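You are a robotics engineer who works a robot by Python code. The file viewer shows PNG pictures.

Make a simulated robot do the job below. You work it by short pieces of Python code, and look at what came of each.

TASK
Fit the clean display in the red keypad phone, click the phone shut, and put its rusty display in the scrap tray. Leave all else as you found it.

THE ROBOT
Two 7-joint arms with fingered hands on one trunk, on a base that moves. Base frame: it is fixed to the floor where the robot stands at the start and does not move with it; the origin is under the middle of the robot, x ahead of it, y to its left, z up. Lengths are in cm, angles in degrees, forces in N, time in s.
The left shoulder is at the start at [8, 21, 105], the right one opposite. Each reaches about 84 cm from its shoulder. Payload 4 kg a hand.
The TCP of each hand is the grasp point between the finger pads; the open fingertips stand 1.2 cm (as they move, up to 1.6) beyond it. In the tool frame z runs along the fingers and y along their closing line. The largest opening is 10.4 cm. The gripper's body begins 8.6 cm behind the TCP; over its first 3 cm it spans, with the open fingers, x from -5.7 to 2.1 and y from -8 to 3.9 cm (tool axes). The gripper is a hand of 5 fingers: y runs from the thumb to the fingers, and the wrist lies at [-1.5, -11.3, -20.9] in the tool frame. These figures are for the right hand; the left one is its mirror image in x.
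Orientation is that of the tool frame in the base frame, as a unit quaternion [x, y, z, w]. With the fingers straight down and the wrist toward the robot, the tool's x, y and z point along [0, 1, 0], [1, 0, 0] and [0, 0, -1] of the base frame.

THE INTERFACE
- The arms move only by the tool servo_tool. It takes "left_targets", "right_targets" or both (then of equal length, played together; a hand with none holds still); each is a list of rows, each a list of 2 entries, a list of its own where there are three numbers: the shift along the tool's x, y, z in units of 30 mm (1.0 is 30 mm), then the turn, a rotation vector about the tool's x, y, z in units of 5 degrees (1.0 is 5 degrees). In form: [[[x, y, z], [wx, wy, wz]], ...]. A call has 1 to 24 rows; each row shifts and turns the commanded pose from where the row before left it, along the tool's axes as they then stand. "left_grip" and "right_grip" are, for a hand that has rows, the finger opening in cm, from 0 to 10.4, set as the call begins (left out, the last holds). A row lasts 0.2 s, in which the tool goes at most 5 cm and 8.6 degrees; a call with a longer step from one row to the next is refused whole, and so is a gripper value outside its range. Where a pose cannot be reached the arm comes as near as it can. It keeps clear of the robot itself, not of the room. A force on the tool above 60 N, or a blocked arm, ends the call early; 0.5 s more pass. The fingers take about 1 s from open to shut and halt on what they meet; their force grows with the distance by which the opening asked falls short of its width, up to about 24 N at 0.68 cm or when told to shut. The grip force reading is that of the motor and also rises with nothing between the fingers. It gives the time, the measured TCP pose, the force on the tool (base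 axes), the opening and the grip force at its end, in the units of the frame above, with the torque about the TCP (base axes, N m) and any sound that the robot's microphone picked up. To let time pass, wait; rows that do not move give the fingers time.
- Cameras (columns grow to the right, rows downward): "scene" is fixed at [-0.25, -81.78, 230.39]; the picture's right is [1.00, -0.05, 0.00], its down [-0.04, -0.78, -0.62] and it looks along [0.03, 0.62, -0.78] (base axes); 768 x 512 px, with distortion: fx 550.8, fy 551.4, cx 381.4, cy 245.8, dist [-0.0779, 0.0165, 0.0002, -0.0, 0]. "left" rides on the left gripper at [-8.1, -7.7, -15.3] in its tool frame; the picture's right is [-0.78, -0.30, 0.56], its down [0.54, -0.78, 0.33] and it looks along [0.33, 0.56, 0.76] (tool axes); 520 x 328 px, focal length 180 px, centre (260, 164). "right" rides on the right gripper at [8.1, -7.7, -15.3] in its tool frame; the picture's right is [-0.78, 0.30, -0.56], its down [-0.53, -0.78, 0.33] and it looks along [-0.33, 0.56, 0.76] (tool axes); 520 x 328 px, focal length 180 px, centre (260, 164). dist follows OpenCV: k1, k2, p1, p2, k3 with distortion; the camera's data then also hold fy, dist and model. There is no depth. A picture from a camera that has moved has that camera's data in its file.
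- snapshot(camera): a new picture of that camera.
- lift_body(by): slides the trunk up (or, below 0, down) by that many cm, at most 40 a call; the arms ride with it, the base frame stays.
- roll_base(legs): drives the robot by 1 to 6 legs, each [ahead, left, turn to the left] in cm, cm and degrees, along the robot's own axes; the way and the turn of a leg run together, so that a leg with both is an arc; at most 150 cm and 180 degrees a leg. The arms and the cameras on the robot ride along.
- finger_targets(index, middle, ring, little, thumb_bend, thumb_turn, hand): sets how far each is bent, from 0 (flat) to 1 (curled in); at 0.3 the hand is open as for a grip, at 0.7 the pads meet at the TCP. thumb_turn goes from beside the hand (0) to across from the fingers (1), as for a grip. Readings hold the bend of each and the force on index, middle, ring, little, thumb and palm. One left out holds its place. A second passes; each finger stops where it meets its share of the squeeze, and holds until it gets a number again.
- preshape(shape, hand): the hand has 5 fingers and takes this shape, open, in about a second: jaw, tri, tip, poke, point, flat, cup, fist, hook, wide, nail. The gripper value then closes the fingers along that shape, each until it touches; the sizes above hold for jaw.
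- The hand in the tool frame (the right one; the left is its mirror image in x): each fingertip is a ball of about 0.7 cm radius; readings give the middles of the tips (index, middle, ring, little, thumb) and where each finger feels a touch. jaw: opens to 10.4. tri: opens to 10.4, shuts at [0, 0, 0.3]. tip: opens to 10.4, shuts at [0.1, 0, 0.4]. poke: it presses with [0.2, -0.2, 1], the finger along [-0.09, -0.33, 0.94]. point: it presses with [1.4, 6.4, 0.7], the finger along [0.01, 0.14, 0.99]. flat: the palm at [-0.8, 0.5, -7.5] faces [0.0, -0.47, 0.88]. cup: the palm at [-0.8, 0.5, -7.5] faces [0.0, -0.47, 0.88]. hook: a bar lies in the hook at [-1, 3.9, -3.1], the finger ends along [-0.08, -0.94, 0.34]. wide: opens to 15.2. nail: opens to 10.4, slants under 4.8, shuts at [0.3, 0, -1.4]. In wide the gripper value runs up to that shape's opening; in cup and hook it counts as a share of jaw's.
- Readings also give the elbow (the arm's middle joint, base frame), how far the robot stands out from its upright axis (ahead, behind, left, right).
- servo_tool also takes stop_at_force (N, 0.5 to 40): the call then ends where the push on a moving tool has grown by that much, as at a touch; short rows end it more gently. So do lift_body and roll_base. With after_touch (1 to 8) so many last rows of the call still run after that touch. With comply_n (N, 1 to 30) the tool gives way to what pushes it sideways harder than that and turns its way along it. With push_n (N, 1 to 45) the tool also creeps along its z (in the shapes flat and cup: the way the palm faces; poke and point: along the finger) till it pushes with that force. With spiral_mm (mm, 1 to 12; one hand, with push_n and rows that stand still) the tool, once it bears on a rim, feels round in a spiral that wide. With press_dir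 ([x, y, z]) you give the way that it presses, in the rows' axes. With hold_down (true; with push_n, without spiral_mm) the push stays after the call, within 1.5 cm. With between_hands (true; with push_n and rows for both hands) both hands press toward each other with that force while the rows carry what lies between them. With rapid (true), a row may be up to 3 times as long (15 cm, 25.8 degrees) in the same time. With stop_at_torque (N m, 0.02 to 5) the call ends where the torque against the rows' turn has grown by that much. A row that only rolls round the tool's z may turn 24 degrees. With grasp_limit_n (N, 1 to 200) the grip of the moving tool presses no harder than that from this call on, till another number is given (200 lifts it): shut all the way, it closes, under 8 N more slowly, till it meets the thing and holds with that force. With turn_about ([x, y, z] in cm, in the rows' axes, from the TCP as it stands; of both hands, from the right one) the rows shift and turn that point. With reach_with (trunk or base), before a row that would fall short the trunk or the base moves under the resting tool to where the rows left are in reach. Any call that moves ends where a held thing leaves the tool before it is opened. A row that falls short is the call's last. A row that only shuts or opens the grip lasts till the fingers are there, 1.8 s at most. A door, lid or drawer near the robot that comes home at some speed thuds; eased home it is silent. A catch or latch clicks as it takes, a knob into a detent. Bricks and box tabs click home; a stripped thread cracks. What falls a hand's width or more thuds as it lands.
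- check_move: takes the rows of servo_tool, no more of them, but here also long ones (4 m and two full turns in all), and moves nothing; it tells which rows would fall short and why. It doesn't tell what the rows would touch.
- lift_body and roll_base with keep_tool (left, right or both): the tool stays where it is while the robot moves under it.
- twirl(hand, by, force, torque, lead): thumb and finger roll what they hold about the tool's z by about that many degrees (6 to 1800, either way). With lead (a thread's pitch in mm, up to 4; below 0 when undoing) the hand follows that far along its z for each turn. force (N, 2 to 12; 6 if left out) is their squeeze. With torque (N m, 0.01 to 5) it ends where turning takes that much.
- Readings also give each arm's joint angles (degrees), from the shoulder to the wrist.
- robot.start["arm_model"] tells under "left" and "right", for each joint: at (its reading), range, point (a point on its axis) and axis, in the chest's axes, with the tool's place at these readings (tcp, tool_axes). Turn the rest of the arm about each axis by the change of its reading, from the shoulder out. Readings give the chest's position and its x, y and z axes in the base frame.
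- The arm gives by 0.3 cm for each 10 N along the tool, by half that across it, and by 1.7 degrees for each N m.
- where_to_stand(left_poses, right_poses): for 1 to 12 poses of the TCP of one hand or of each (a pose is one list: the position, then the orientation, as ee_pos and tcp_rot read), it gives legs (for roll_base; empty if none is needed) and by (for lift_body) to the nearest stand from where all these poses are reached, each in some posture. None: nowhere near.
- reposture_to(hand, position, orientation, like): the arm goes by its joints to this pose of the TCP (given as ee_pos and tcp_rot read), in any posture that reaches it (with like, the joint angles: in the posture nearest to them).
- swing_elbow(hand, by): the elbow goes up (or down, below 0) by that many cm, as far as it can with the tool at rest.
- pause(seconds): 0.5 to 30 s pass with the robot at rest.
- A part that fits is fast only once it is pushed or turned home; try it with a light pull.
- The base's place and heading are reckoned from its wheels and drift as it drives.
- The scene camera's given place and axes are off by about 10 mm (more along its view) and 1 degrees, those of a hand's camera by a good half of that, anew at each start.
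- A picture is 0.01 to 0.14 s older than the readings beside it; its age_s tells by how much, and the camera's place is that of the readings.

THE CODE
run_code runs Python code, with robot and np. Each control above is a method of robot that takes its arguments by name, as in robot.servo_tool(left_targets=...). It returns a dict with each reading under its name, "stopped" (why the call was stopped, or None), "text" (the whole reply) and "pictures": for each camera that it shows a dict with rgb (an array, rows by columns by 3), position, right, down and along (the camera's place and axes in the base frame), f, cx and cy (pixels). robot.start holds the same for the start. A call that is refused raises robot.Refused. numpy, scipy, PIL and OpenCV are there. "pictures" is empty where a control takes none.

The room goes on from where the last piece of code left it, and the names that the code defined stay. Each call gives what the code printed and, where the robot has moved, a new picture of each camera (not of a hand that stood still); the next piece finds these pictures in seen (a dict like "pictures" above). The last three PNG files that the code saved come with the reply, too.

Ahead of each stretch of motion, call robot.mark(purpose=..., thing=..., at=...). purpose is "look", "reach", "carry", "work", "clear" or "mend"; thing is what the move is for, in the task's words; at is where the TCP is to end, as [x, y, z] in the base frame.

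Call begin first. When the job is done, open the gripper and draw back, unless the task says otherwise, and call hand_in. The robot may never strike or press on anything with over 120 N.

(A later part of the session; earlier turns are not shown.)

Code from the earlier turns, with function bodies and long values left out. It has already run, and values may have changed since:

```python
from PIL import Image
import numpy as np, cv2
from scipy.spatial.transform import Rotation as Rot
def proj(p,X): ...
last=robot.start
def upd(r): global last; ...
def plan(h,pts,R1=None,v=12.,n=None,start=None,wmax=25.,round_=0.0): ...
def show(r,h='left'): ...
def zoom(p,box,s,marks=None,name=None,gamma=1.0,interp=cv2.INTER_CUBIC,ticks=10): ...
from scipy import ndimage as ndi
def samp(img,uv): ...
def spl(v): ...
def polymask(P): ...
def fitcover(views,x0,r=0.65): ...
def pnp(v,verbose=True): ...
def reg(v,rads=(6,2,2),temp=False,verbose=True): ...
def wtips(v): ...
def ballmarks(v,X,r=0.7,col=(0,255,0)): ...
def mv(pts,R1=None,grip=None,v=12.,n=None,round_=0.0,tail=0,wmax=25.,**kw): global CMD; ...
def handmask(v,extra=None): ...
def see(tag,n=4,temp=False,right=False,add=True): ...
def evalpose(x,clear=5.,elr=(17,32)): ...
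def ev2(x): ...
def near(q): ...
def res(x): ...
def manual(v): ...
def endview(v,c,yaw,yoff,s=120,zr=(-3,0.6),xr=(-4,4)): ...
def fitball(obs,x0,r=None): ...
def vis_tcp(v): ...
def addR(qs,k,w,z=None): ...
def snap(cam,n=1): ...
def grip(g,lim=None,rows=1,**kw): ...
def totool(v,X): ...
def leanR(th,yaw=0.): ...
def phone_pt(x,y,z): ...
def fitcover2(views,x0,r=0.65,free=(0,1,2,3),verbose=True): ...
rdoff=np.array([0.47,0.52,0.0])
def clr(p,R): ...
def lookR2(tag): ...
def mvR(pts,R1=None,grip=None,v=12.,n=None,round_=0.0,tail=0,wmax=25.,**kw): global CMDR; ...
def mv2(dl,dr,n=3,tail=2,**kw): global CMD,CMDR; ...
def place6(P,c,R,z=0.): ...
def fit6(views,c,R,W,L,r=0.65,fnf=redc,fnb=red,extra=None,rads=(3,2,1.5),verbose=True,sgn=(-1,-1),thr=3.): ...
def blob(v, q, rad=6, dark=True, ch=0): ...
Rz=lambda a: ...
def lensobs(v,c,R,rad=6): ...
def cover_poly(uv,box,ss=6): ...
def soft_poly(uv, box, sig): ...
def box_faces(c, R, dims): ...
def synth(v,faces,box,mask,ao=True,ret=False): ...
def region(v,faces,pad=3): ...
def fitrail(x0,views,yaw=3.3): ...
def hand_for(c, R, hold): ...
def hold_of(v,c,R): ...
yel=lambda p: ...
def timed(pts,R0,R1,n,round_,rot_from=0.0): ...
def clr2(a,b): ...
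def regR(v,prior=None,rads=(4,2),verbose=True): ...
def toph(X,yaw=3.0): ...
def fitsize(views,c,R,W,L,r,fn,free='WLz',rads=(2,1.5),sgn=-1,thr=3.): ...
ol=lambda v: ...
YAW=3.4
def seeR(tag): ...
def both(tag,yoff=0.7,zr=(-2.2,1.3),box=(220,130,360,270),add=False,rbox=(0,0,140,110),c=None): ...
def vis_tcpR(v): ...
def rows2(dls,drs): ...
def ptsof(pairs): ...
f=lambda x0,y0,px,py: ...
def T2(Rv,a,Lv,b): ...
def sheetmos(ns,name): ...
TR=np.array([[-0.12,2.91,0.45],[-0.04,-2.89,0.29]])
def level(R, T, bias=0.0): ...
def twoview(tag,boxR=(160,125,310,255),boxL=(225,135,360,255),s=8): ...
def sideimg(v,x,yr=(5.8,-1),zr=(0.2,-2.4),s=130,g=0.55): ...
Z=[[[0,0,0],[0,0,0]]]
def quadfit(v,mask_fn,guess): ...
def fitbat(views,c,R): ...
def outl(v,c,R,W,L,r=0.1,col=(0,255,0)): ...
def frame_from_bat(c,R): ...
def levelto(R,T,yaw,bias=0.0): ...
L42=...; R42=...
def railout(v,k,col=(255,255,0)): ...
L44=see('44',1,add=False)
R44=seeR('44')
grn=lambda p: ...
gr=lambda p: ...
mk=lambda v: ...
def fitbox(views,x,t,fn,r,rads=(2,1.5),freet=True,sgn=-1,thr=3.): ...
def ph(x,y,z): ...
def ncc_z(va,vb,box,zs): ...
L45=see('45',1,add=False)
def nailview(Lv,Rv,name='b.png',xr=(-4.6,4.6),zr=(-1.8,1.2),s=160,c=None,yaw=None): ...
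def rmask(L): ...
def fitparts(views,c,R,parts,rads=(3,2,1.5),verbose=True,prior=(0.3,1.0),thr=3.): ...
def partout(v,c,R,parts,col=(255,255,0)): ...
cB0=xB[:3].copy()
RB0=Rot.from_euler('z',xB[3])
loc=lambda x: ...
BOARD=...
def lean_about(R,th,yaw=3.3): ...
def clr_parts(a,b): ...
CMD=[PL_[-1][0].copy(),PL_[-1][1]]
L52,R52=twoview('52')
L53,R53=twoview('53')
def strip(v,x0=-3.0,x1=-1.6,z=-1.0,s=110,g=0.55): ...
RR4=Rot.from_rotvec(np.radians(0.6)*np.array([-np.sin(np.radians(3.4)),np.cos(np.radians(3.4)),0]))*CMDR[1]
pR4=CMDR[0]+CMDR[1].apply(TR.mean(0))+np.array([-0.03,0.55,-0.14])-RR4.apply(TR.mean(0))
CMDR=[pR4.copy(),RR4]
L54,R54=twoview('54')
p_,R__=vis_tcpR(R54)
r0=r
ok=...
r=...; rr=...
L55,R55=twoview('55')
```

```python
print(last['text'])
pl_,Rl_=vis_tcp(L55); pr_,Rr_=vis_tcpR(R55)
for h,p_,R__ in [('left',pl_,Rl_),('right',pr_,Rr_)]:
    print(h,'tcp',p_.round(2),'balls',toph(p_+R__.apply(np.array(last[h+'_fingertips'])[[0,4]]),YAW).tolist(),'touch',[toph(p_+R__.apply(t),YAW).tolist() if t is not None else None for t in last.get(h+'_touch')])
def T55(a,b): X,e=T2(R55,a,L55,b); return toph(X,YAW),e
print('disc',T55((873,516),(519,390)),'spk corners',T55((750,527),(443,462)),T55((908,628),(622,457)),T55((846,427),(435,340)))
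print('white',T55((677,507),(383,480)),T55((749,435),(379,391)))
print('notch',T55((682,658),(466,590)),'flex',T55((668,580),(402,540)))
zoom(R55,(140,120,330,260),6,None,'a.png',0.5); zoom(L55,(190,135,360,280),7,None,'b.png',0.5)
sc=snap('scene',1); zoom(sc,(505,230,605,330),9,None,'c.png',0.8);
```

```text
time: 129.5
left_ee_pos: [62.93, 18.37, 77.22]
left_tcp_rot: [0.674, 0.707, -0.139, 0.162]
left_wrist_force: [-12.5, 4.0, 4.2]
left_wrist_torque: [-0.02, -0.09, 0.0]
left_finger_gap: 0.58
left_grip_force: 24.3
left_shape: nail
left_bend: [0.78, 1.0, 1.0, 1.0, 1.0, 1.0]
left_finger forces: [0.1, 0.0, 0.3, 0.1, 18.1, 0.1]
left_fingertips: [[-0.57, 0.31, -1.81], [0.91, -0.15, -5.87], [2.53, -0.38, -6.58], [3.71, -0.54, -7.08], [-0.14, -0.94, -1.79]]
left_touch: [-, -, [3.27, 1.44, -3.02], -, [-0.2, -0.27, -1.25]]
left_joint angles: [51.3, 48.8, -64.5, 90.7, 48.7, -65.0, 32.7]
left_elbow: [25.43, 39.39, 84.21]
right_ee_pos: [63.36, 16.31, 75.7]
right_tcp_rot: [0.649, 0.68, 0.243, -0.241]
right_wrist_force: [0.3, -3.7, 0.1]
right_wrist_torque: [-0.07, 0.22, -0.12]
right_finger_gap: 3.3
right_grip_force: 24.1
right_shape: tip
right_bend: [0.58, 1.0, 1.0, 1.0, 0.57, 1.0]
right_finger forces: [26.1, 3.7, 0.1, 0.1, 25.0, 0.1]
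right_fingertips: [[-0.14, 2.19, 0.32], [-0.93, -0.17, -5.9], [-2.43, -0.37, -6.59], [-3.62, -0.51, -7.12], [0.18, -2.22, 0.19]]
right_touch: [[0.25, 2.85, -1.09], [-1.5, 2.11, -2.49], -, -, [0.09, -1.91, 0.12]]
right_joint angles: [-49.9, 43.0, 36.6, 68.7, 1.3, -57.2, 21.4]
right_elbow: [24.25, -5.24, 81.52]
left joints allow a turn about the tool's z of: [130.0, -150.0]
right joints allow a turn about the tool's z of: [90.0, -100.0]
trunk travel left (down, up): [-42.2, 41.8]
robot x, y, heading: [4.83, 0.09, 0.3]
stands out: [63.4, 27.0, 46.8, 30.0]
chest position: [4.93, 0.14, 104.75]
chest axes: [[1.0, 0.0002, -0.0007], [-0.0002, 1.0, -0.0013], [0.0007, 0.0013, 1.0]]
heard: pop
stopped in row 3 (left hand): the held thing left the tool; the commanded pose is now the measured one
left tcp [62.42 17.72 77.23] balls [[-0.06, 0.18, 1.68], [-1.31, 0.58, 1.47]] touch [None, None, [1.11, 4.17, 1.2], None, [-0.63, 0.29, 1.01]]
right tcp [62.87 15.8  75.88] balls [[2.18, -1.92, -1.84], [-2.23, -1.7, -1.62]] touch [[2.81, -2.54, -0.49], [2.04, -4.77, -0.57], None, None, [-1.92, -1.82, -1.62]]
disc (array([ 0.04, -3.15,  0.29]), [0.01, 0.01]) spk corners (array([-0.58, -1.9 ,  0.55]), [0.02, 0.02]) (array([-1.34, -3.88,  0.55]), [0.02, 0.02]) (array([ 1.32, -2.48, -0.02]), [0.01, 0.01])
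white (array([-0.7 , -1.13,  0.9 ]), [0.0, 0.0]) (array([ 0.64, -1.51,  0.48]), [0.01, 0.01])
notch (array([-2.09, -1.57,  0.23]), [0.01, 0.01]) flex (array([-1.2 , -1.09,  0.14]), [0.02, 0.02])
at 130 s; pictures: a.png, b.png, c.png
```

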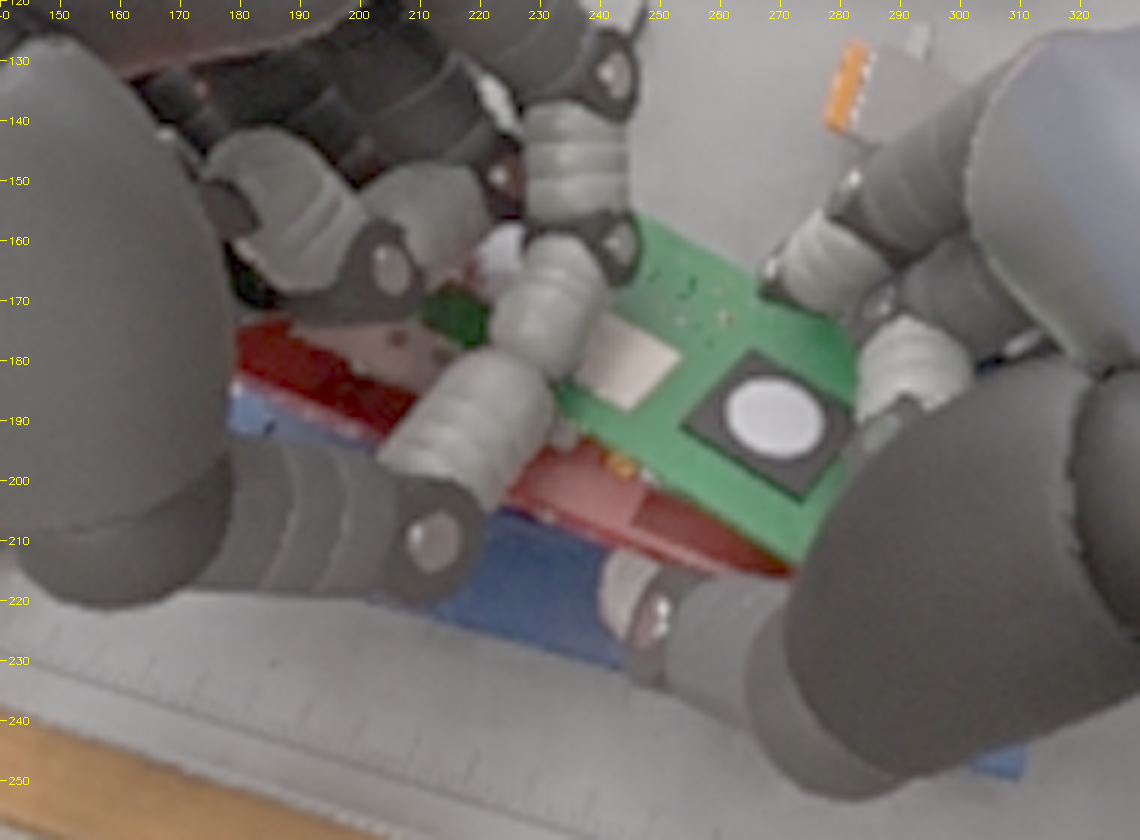

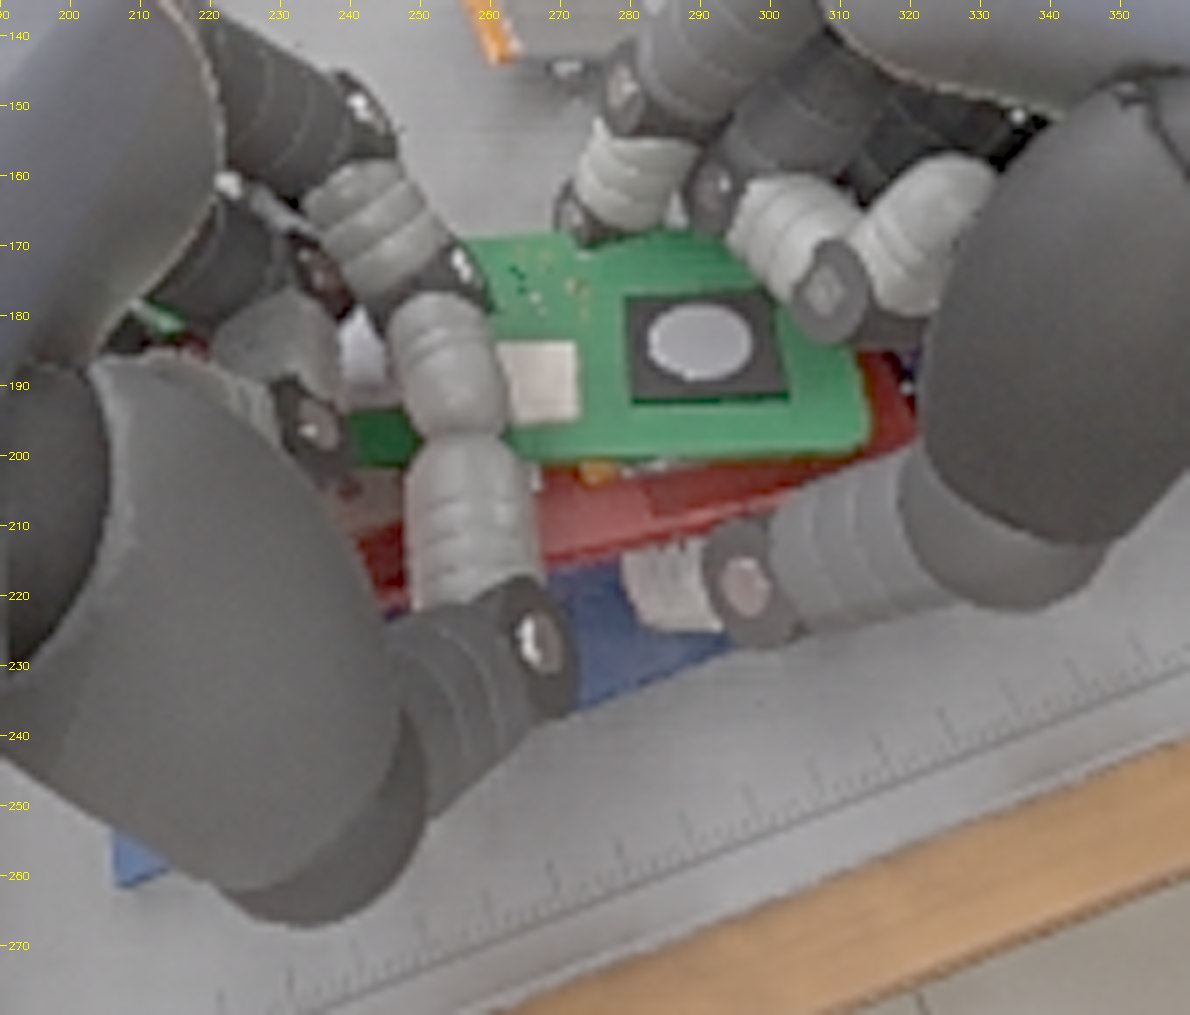

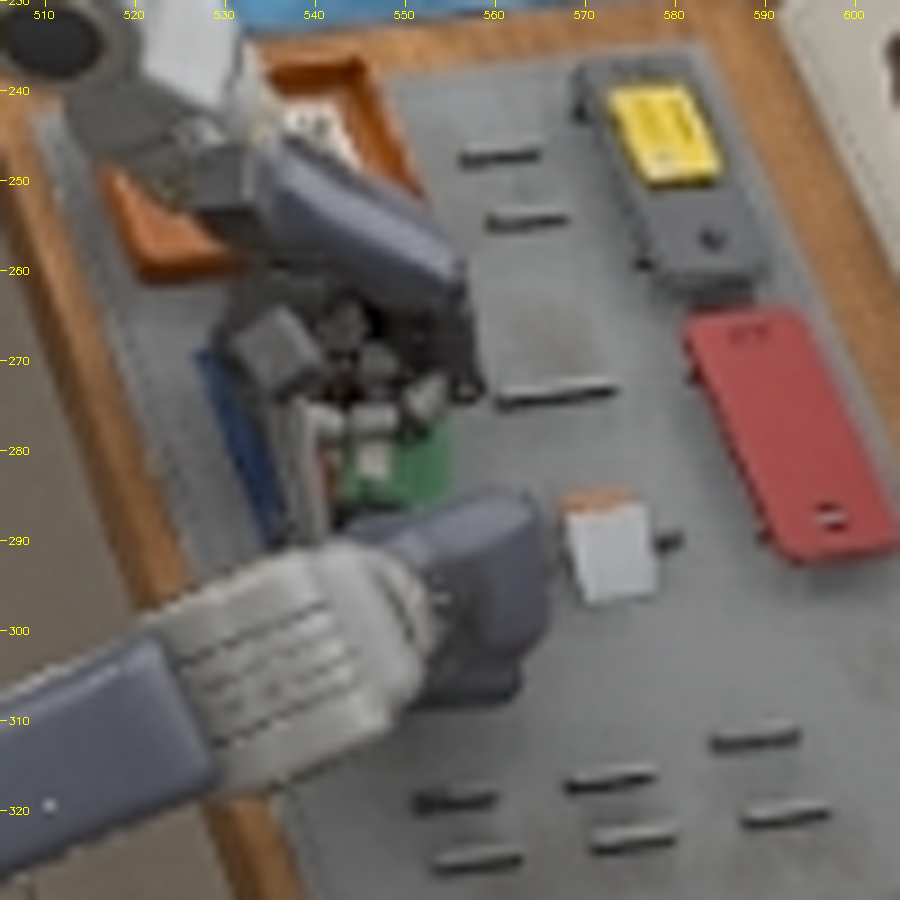

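```python
def kabsch(A,B):
    a,b=A.mean(0),B.mean(0); R__,_=Rot.align_vectors(B-b,A-a); return b-R__.apply(a),R__
dc=BOARD[3][0]; wc,ww,wl=BOARD[2][0],BOARD[2][1],BOARD[2][2]
A=np.array([dc,dc+[-1.05,1.1,0],dc+[-1.05,-1.1,0],dc+[1.05,1.1,0],wc+[-ww/2,-wl/2,0],wc+[ww/2,-wl/2,0]])
Bp=ph(*np.array([[0.04,-3.15,0.29],[-0.58,-1.9,0.55],[-1.34,-3.88,0.55],[1.32,-2.48,-0.02],[-0.7,-1.13,0.9],[0.64,-1.51,0.48]]).T)
cb,Rb=kabsch(A,Bp); L55['occ']=polymask([(0,328),(0,120),(230,120),(262,170),(264,200),(270,240),(150,328)])>0
L55['occ']|=polymask([(268,120),(270,171),(292,171),(305,186),(323,186),(322,200),(300,210),(280,215),(280,235),(400,235),(400,120)])>0
R55['occ']=polymask([(0,0),(246,0),(247,165),(238,182),(233,198),(215,230),(0,328)])>0
R55['occ']|=polymask([(265,140),(266,171),(282,175),(283,192),(272,215),(240,210),(240,328),(520,328),(520,100)])>0
cb,Rb=fitparts([L55,R55],cb,Rb,BOARD)
for nm,pl in [('near+y',[-2.22,5.3,0]),('far+y',[2.22,5.3,0]),('near-y',[-2.22,-5.3,0]),('far-y',[2.22,-5.3,0]),('hole-y',[1.05,-4.9,0]),('hole+y',[-1.1,5.0,0])]: print(nm,toph(cb+Rb.apply(pl),YAW))
print('thumb touch in board',Rb.inv().apply(ph(-0.63,0.29,1.01)-cb).round(2),'R index touch',Rb.inv().apply(ph(2.81,-2.54,-0.49)-cb).round(2),'R middle',Rb.inv().apply(ph(2.04,-4.77,-0.57)-cb).round(2),'L ring',Rb.inv().apply(ph(1.11,4.17,1.2)-cb).round(2))
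# shell guess
def shellout(v,c,R): return outl(v,c,R,4.98,11.2,0.65,(0,255,255))
print('shell near edge pts',T55((690,690),(470,612)),T55((520,618),(338,640)))
cS=ph(0.1,0.1,-0.35); RS_=Rz(3.4)*Rot.from_euler('x',5,degrees=True)*Rot.from_euler('y',14,degrees=True)
zoom(R55,(160,125,310,255),8,partout(R55,cb,Rb,BOARD)+shellout(R55,cS,RS_),'a.png',0.5); zoom(L55,(205,145,340,255),8,partout(L55,cb,Rb,BOARD)+shellout(L55,cS,RS_),'b.png',0.5);
```

```text
parts [64.09 17.71 77.86] ph [ 1.32 -0.16  0.43] yaw/tilt/roll [-13.84   6.05  15.59] med 0.1 235
near+y [0.82 5.45 1.58]
far+y [4.94 4.3  0.4 ]
near-y [-2.31 -4.62  0.47]
far-y [ 1.81 -5.76 -0.72]
hole-y [ 0.85 -5.08 -0.36]
hole+y [1.77 4.88 1.25]
thumb touch in board [-2.08 -0.09  0.03] R index touch [ 2.25 -1.92 -0.12] R middle [ 2.13 -4.27  0.02] L ring [-1.51  4.13 -0.08]
shell near edge pts (array([-2.09, -1.56, -0.58]), [0.03, 0.03]) (array([-2.38,  0.  ,  1.04]), [0.02, 0.02])
at 130 s; pictures: a.png, b.png
```

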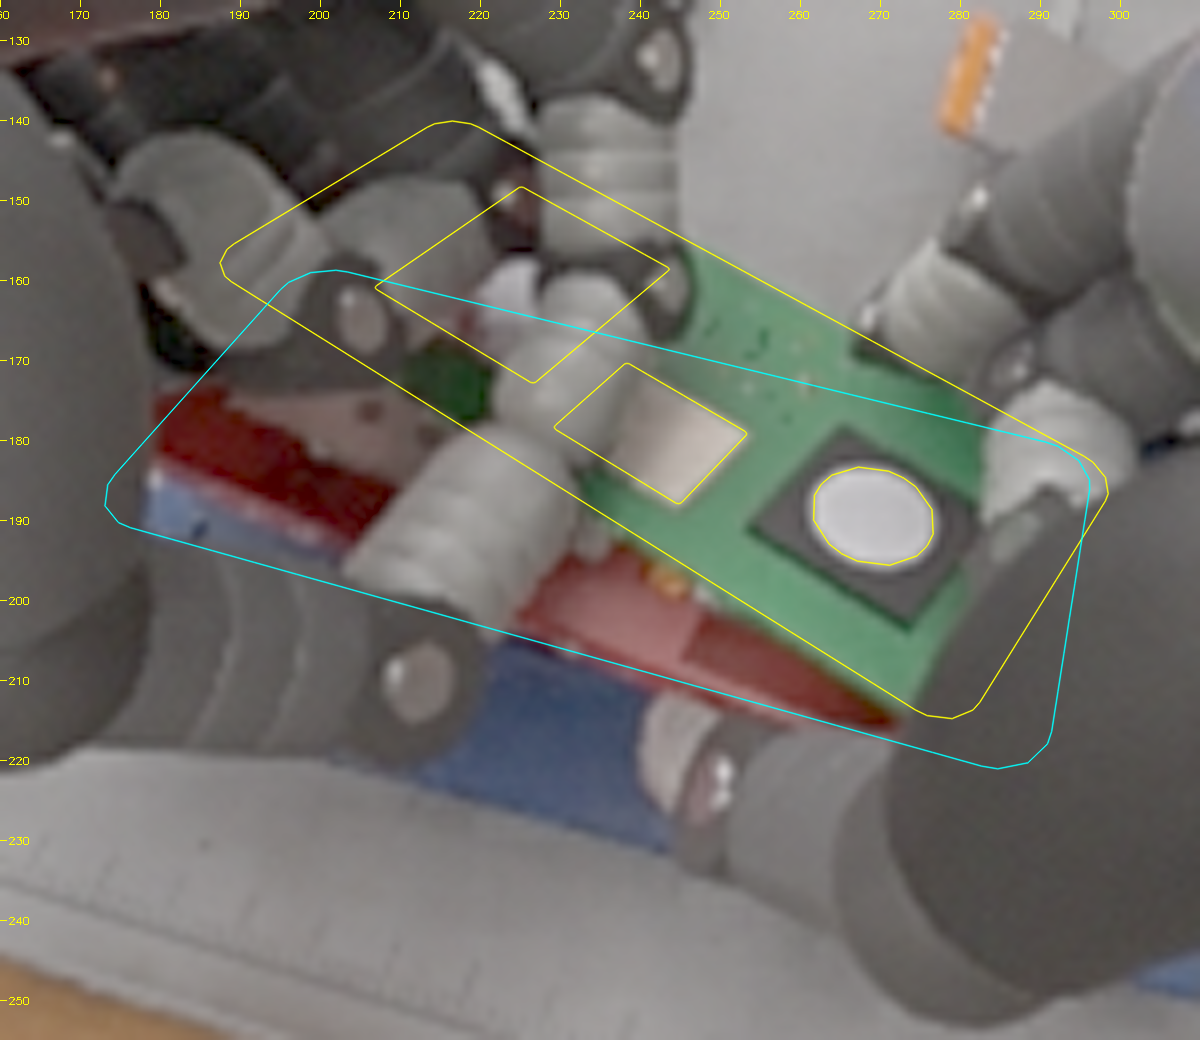

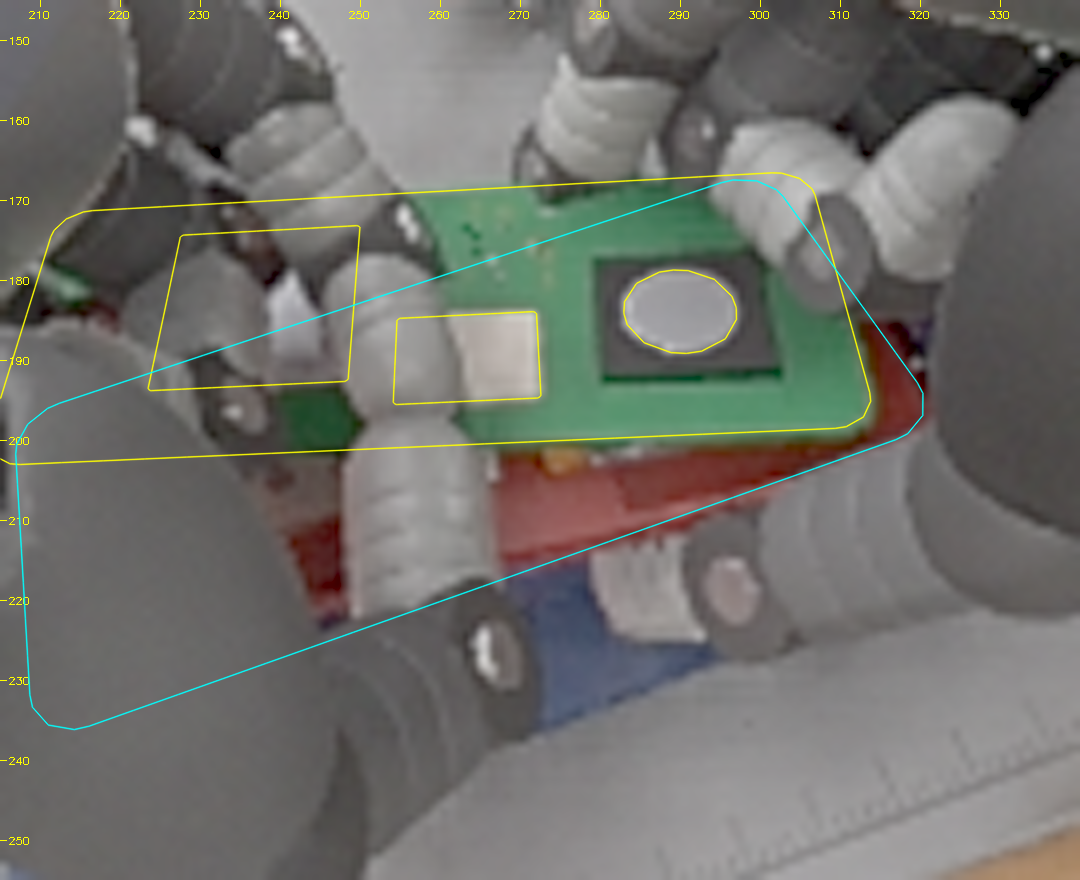

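```python
CMD[0]=pl_-np.array([0.02,0.05,0.05]); CMDR[0]=pr_-np.array([0.11,0.0,0.12])
robot.mark(purpose='mend', thing='red phone shell and green board (let them settle)', at=list(map(float,np.round(CMD[0]+rdoff+[0.3,0,0.5],1))))
dls=[[0,0,0],[0.15,0,0.25],[0.15,0,0.25]]; drs=[[0,0,0],[0,0,0.15],[0,0,0.25]]
rl,rr=rows2(dls,drs)
r=upd(robot.servo_tool(left_targets=rl,right_targets=rr,left_grip=4.7,right_grip=5.15))
CMD[0]=CMD[0]+np.sum(dls,0); CMDR[0]=CMDR[0]+np.sum(drs,0)
show(r,'left'); show(r,'right'); print(r['left_fingertips'][::4],r['right_fingertips'][::4],r.get('left_touch'),r.get('right_touch'),[l for l in r['text'].split('\n') if 'heard' in l])
L56,R56=twoview('56')
```

```text
t 132.4 stop None | pos [63.57 18.22 77.64] rot [-24.66  -1.8    2.7 ] F [-0.3, -0.3, -0.2] T [0.07, 0.0, 0.03] gap 4.85 gf 0.2 ff [0.0, 0.1, 0.1, 0.1, 0.1, 0.0]
   > left joints allow a turn about the tool's z of: [120.0, -150.0]
   > right joints allow a turn about the tool's z of: [90.0, -100.0]
t 132.4 stop None | pos [63.49 16.48 76.25] rot [40.12 -0.41  2.98] F [-0.2, -0.1, -1.3] T [-0.01, -0.01, -0.01] gap 5.12 gf 0.1 ff [0.2, 0.0, 0.1, 0.0, 0.0, 0.0]
   > left joints allow a turn about the tool's z of: [120.0, -150.0]
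   > right joints allow a turn about the tool's z of: [90.0, -100.0]
[[-0.13, 3.08, -1.42], [-0.04, -3.29, -1.4]] [[0.0, 3.26, 0.37], [-0.04, -3.4, 0.23]] None None []
56 n 41 med 0.33 C [55.5  16.61 94.56] sd [0.009 0.01  0.017]
56 n 20 med 0.35 C [55.33 11.87 92.33] sd [0.019 0.024 0.034]
left vis-cmd [ 0.29 -0.03 -0.01] [ 0.16  0.54 -0.24] read-cmd [ 0.87  0.55 -0.04] [ 0.3   0.14 -0.13]
right vis-cmd [0.12 0.12 0.09] [ 0.25 -0.31 -0.21] read-cmd [0.73 0.68 0.09] [ 0.12 -0.16 -0.39]
at 132 s; pictures: scene, right, left, a.png, b.png
```

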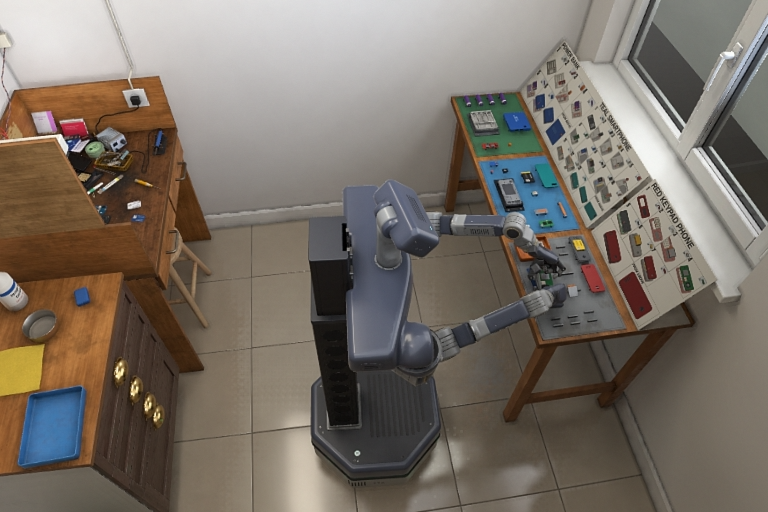

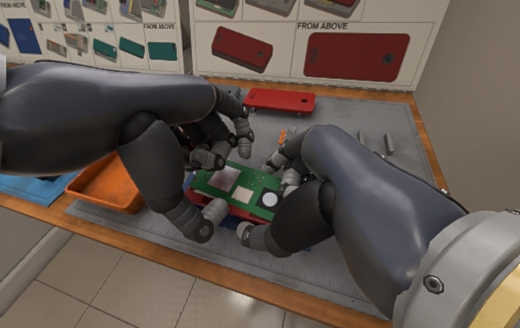

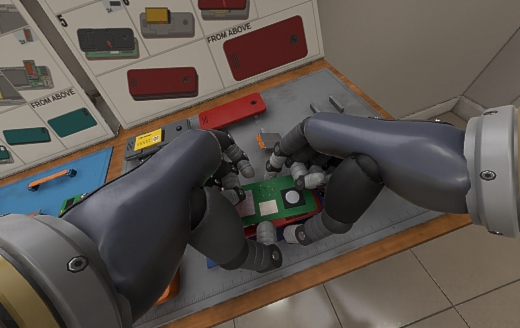

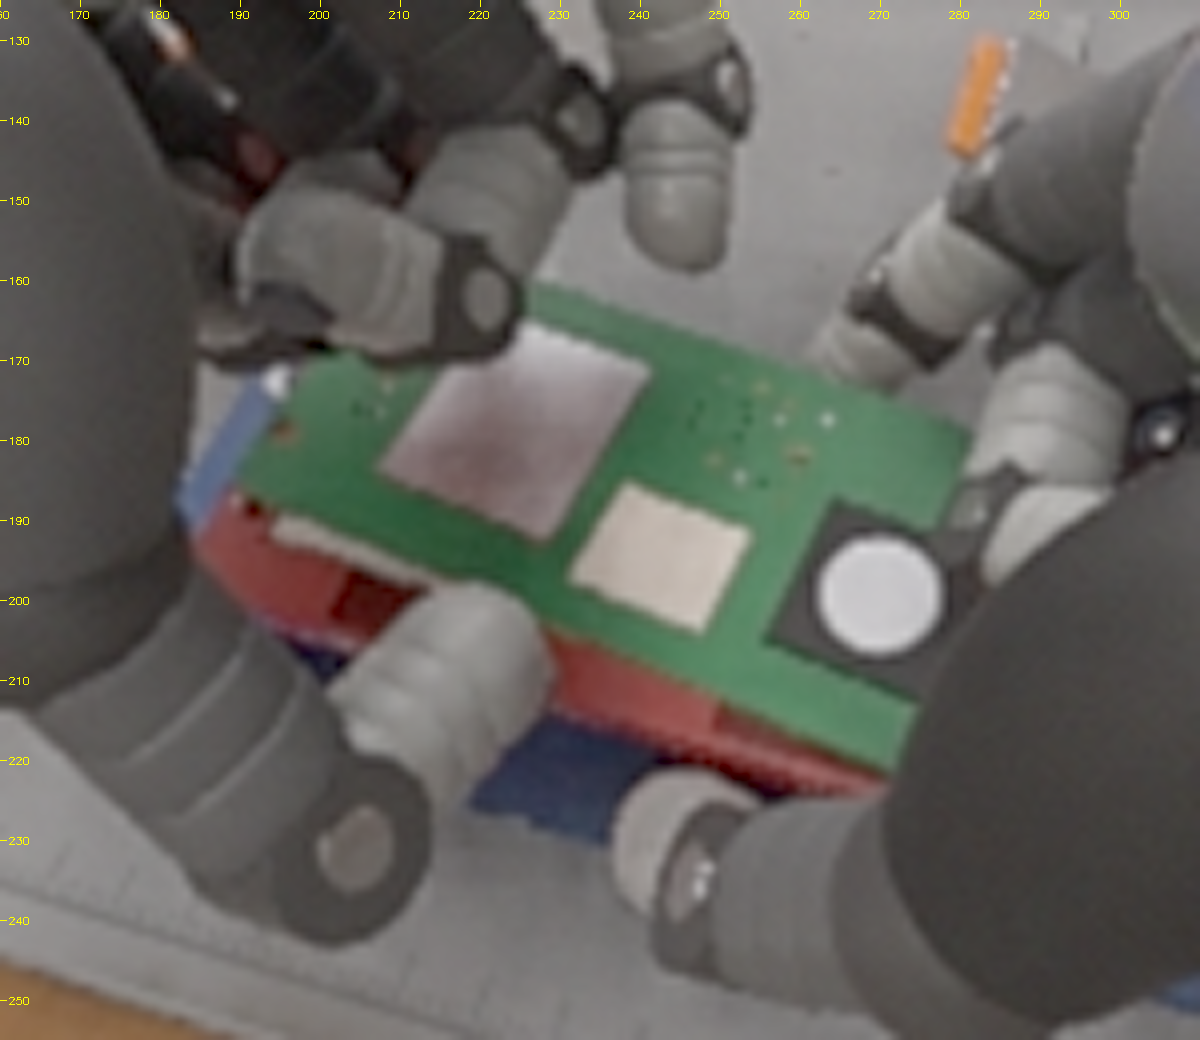

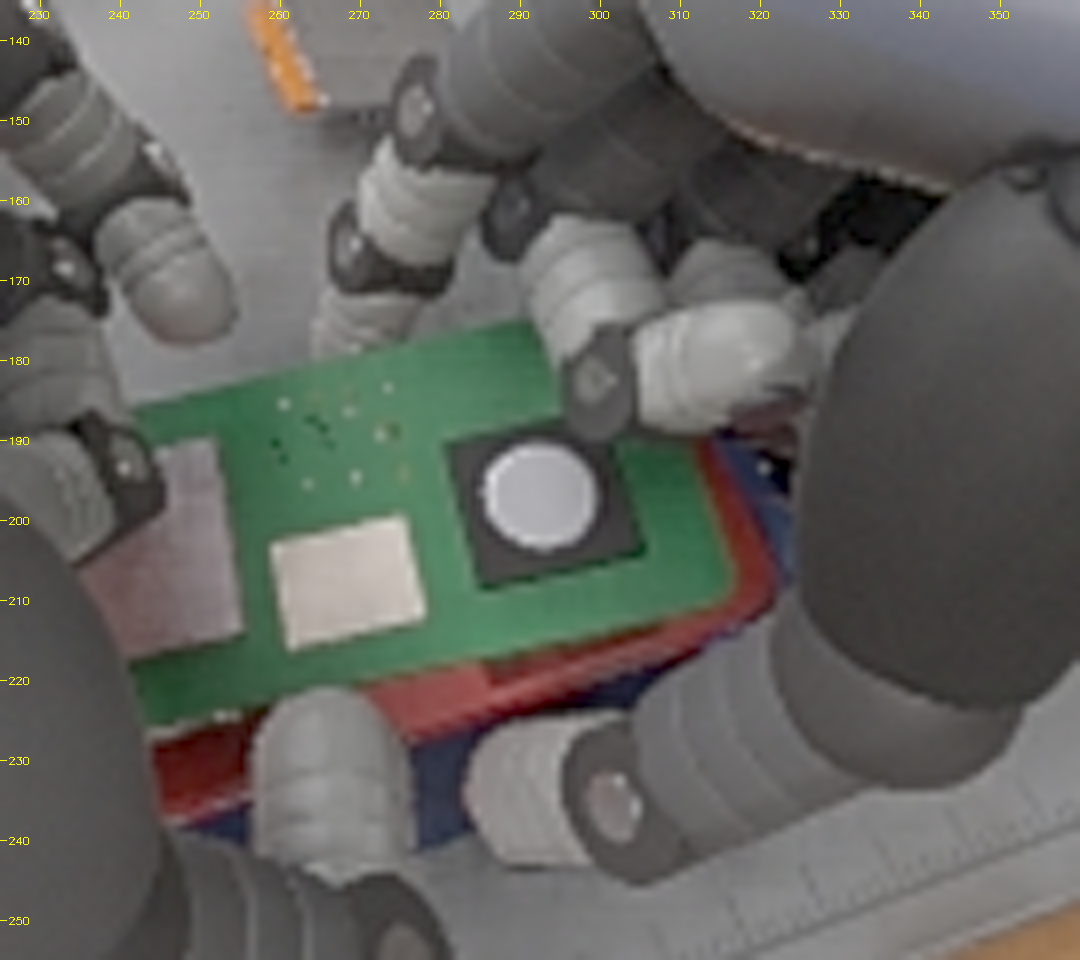

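```python
L56['occ']=polymask([(0,328),(0,120),(230,120),(256,175),(246,186),(246,198),(236,206),(245,240),(256,226),(265,219),(276,228),(282,270),(150,328)])>0
L56['occ']|=polymask([(262,120),(263,179),(290,174),(296,190),(325,190),(323,212),(305,222),(282,225),(282,245),(400,245),(400,120)])>0
R56['occ']=polymask([(0,0),(252,0),(252,160),(226,160),(224,170),(184,172),(184,196),(200,210),(218,196),(231,206),(225,230),(0,328)])>0
R56['occ']|=polymask([(260,140),(260,171),(281,178),(277,195),(280,200),(271,224),(236,220),(236,328),(520,328),(520,100)])>0
def T56(a,b): X,e=T2(R56,a,L56,b); return X
A=np.array([dc,dc+[-1.05,1.1,0],dc+[1.05,1.1,0],wc+[-ww/2,-wl/2,0],wc+[ww/2,-wl/2,0],wc+[-ww/2,wl/2,0]])
Bp=np.array([T56((880,594),(541,496)),T56((764,640),(481,590)),T56((836,498),(445,443)),T56((704,633),(427,620)),T56((752,530),(405,516)),T56((568,580),(288,651))])
cb,Rb=kabsch(A,Bp); cb,Rb=fitparts([L56,R56],cb,Rb,BOARD)
for nm,pl in [('near+y',[-2.22,5.3,0]),('far+y',[2.22,5.3,0]),('near-y',[-2.22,-5.3,0]),('far-y',[2.22,-5.3,0]),('hole-y',[1.05,-4.9,0]),('hole+y',[-1.1,5.0,0])]: print(nm,toph(cb+Rb.apply(pl),YAW))
print('notch corner',toph(T56((713,730),(487,685)),YAW))
cS=ph(-0.02,-0.1,-1.03); RS_=Rz(3.3)
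zoom(R56,(160,135,310,245),8,partout(R56,cb,Rb,BOARD)+shellout(R56,cS,RS_),'a.png',0.5); zoom(L56,(215,150,345,255),9,partout(L56,cb,Rb,BOARD)+shellout(L56,cS,RS_),'b.png',0.5);
```

```text
parts [63.45 17.85 76.65] ph [ 0.68  0.02 -0.78] yaw/tilt/roll [-5.05  1.43 -2.1 ] med 0.12 422
near+y [-0.74  5.58 -0.73]
far+y [ 3.65  4.93 -0.57]
near-y [-2.29 -4.9  -1.  ]
far-y [ 2.09 -5.55 -0.83]
hole-y [ 1.   -4.98 -0.87]
hole+y [ 0.33  5.12 -0.7 ]
notch corner [-2.07 -1.58 -1.33]
at 132 s; pictures: a.png, b.png
```

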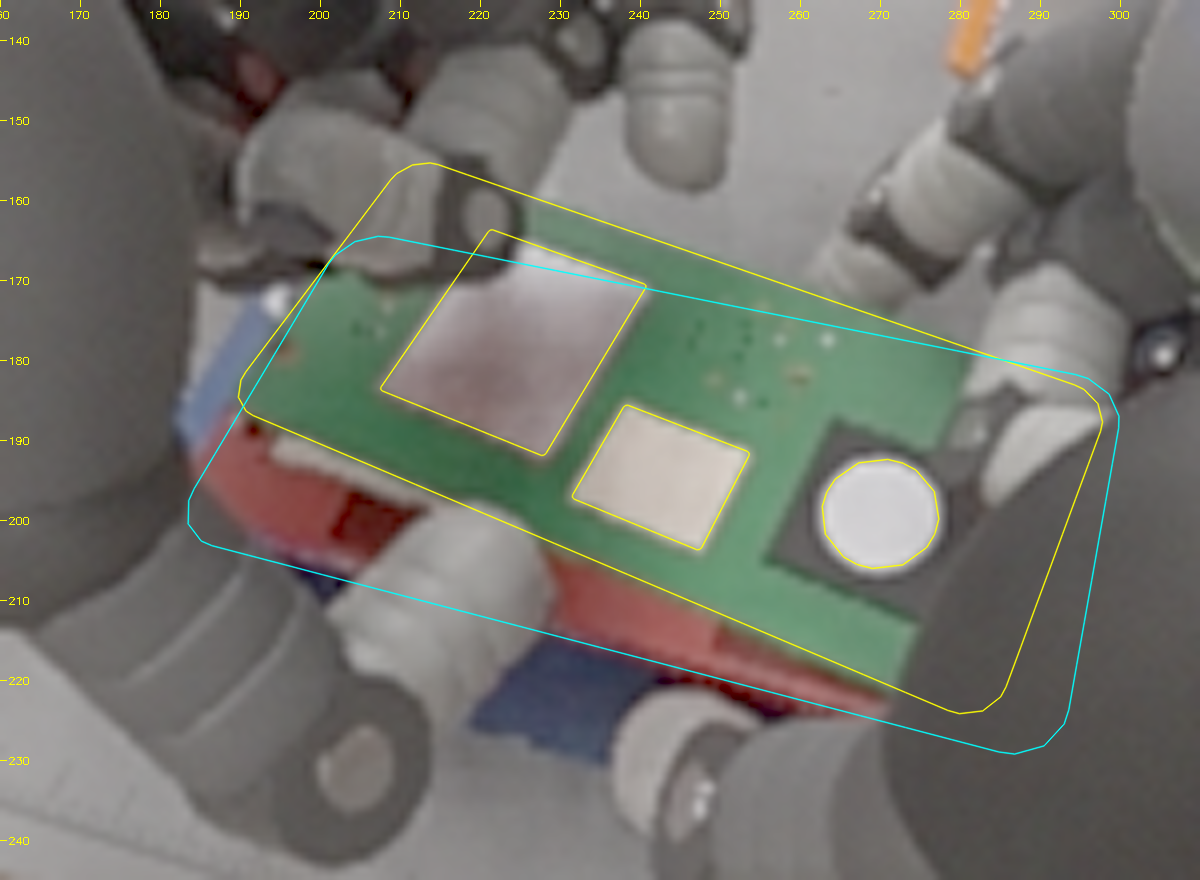

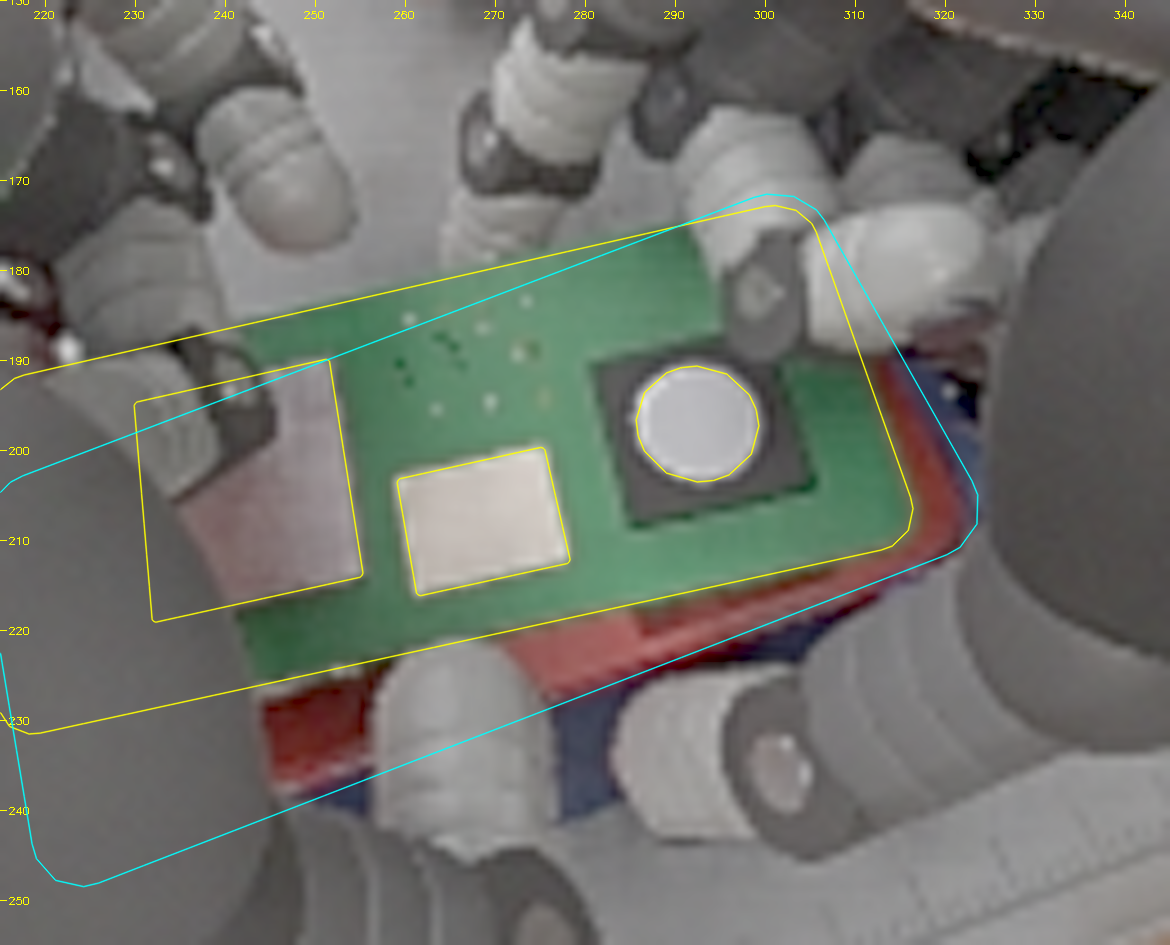

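```python
def nearedge(v,ys,z=-1.05,x0=-2.45,rad=0.5):
    out=[]
    for y in ys:
        xs=np.arange(x0-rad,x0+rad,0.02); pr=np.mean([samp(spl(v),proj(v,ph(xs,y+d,z))) for d in (-0.12,0,0.12)],0)
        f=pr[:,0]-pr[:,2]; g=np.gradient(ndi.gaussian_filter1d(f,2)); out.append(xs[g.argmax()].round(2))
    return out
print('R56',nearedge(R56,[4,3.5,3,0,-0.5,-1,-3]),' R54',nearedge(R54,[4,3.5,3,0,-0.5,-1,-3]),' R52',nearedge(R52,[4,3.5,3,0,-0.5,-1,-3]))
print('L56',nearedge(L56,[2.5,2,-0.5,-1,-2,-3,-4]),' L54',nearedge(L54,[2.5,2,-0.5,-1,-2,-3,-4]),' L52',nearedge(L52,[2.5,2,-0.5,-1,-2,-3,-4]))
p_,R__=vis_tcpR(R56); print('right balls',toph(p_+R__.apply(np.array(last['right_fingertips'])[[0,4]]),YAW).tolist())
Image.fromarray(np.vstack([strip(v,-3.2,0.0) for v in (R56,L56,R52)])).save('a.png')
```

```text
R56 [np.float64(-2.27), np.float64(-2.33), np.float64(-2.33), np.float64(-2.45), np.float64(-2.47), np.float64(-2.51), np.float64(-2.59)]  R54 [np.float64(-2.59), np.float64(-2.65), np.float64(-2.61), np.float64(-2.59), np.float64(-2.61), np.float64(-2.63), np.float64(-2.65)]  R52 [np.float64(-2.63), np.float64(-2.65), np.float64(-2.65), np.float64(-2.59), np.float64(-2.57), np.float64(-2.61), np.float64(-2.61)]
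L56 [np.float64(-2.33), np.float64(-2.39), np.float64(-2.43), np.float64(-2.47), np.float64(-2.53), np.float64(-2.51), np.float64(-2.61)]  L54 [np.float64(-2.55), np.float64(-2.63), np.float64(-2.57), np.float64(-2.57), np.float64(-2.59), np.float64(-2.59), np.float64(-2.59)]  L52 [np.float64(-2.63), np.float64(-2.65), np.float64(-2.55), np.float64(-2.57), np.float64(-2.57), np.float64(-2.59), np.float64(-2.59)]
right balls [[3.27, -1.67, -1.37], [-3.39, -1.72, -1.47]]
at 132 s; pictures: a.png
```

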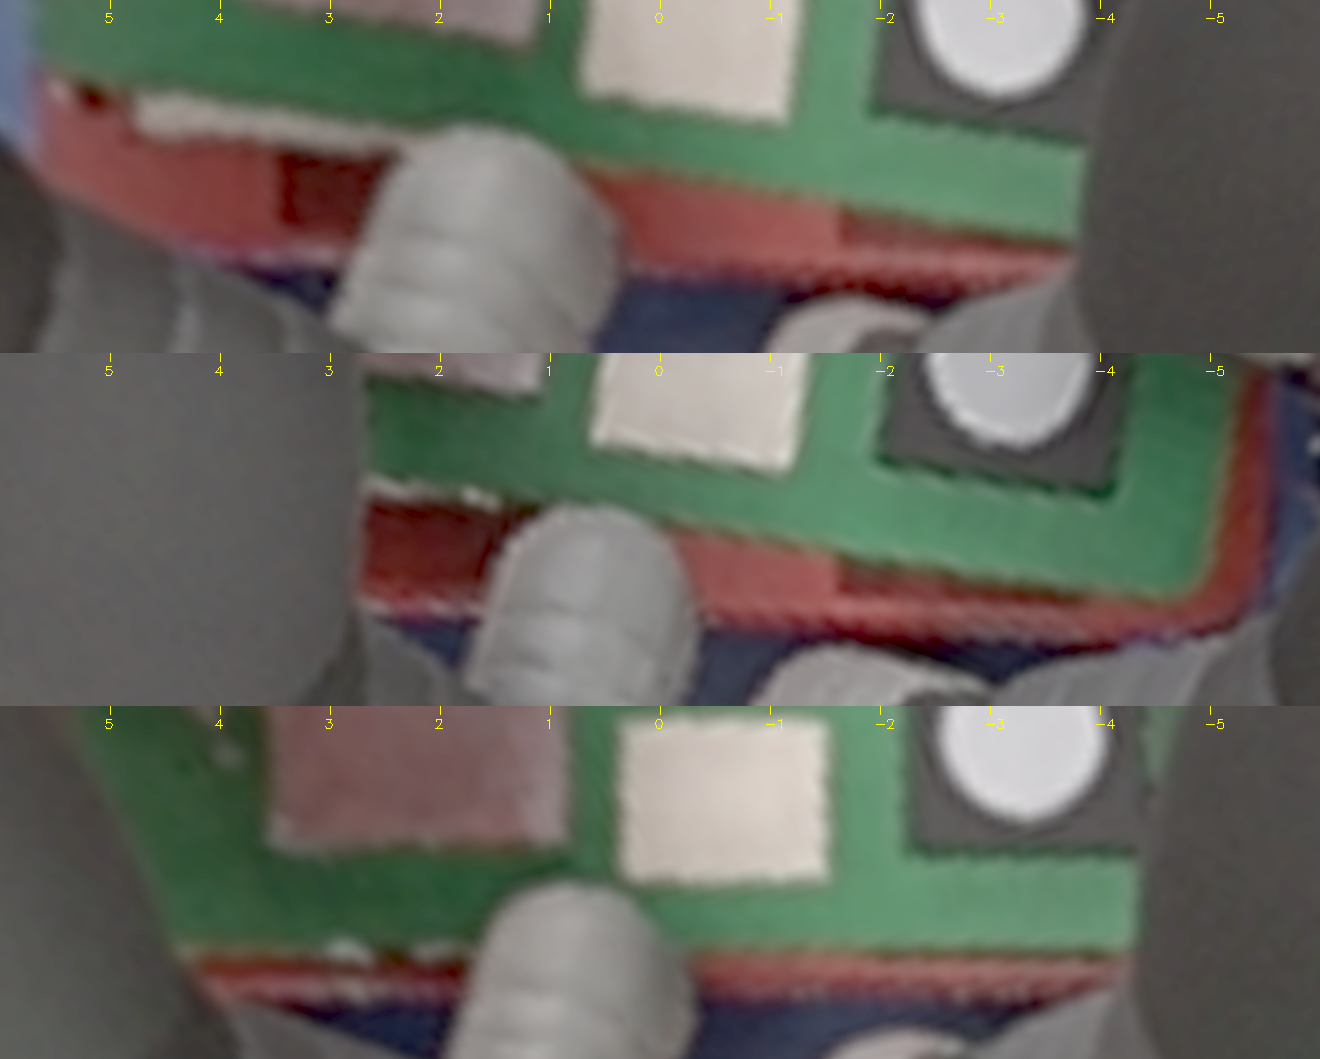

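```python
robot.mark(purpose='mend', thing='red phone shell (seat it in the holder)', at=list(map(float,np.round(CMDR[0]+rdoff+[0.04,-0.17,0],1))))
r=upd(robot.servo_tool(right_targets=Z,right_grip=0,grasp_limit_n=4)); show(r,'right')
r=mvR([CMDR[0]+np.array([0.05,-0.17,-0.08])],n=2,tail=1)
print(r['right_fingertips'][::4],r.get('right_touch'),[l for l in r['text'].split('\n') if 'heard' in l])
L57,R57=twoview('57'); L57['occ']=L56['occ']; R57['occ']=R56['occ']
cb,Rb=fitparts([L57,R57],cb,Rb,BOARD)
print('R57',np.array(nearedge(R57,[4,3.5,3,0,-0.5,-1,-3])),'L57',np.array(nearedge(L57,[2.5,2,-0.5,-1,-2,-3,-4])))
```

```text
t 133.5 stop None | pos [63.49 16.47 76.24] rot [40.12 -0.41  2.98] F [0.6, 0.6, -0.5] T [-0.04, 0.02, 0.02] gap 4.34 gf 4.3 ff [2.8, 1.0, 0.0, 0.0, 3.4, 0.0]
   > right joints allow a turn about the tool's z of: [90.0, -100.0]
t 134.9 stop None | pos [63.53 16.21 76.18] rot [40.12 -0.41  2.98] F [0.6, 1.3, -0.1] T [-0.04, 0.02, 0.0] gap 4.25 gf 3.3 ff [3.1, 1.2, 0.0, 0.1, 3.2, 0.0]
   > right joints allow a turn about the tool's z of: [90.0, -100.0]
   cmdR [62.81 15.63 76.08] read-cmd [0.72 0.58 0.1 ] tips [0.01, 2.8, 0.36] [0.12, -2.88, 0.25]
[[0.01, 2.8, 0.36], [0.12, -2.88, 0.25]] [[0.21, 2.66, -0.35], [-1.52, 2.3, -2.51], None, None, [0.09, -2.26, 0.18]] []
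57 n 42 med 0.43 C [55.49 16.61 94.53] sd [0.009 0.01  0.016]
57 n 21 med 0.42 C [55.41 11.77 92.26] sd [0.024 0.029 0.05 ]
left vis-cmd [ 0.29 -0.03 -0.04] [ 0.16  0.51 -0.23] read-cmd [ 0.87  0.57 -0.05] [ 0.3   0.14 -0.13]
right vis-cmd [0.16 0.17 0.09] [ 0.2  -0.31 -0.24] read-cmd [0.72 0.58 0.1 ] [ 0.12 -0.16 -0.39]
   parts [63.48 17.68 77.08] ph [ 0.71 -0.16 -0.35] yaw/tilt/roll [-6.45  3.27 -9.27] med 0.18 413
R57 [-2.05 -2.05 -2.07 -2.27 -2.31 -2.39 -2.45] L57 [-2.19 -2.17 -2.25 -2.29 -2.29 -2.51 -2.51]
at 135 s; pictures: scene, right, a.png, b.png
```

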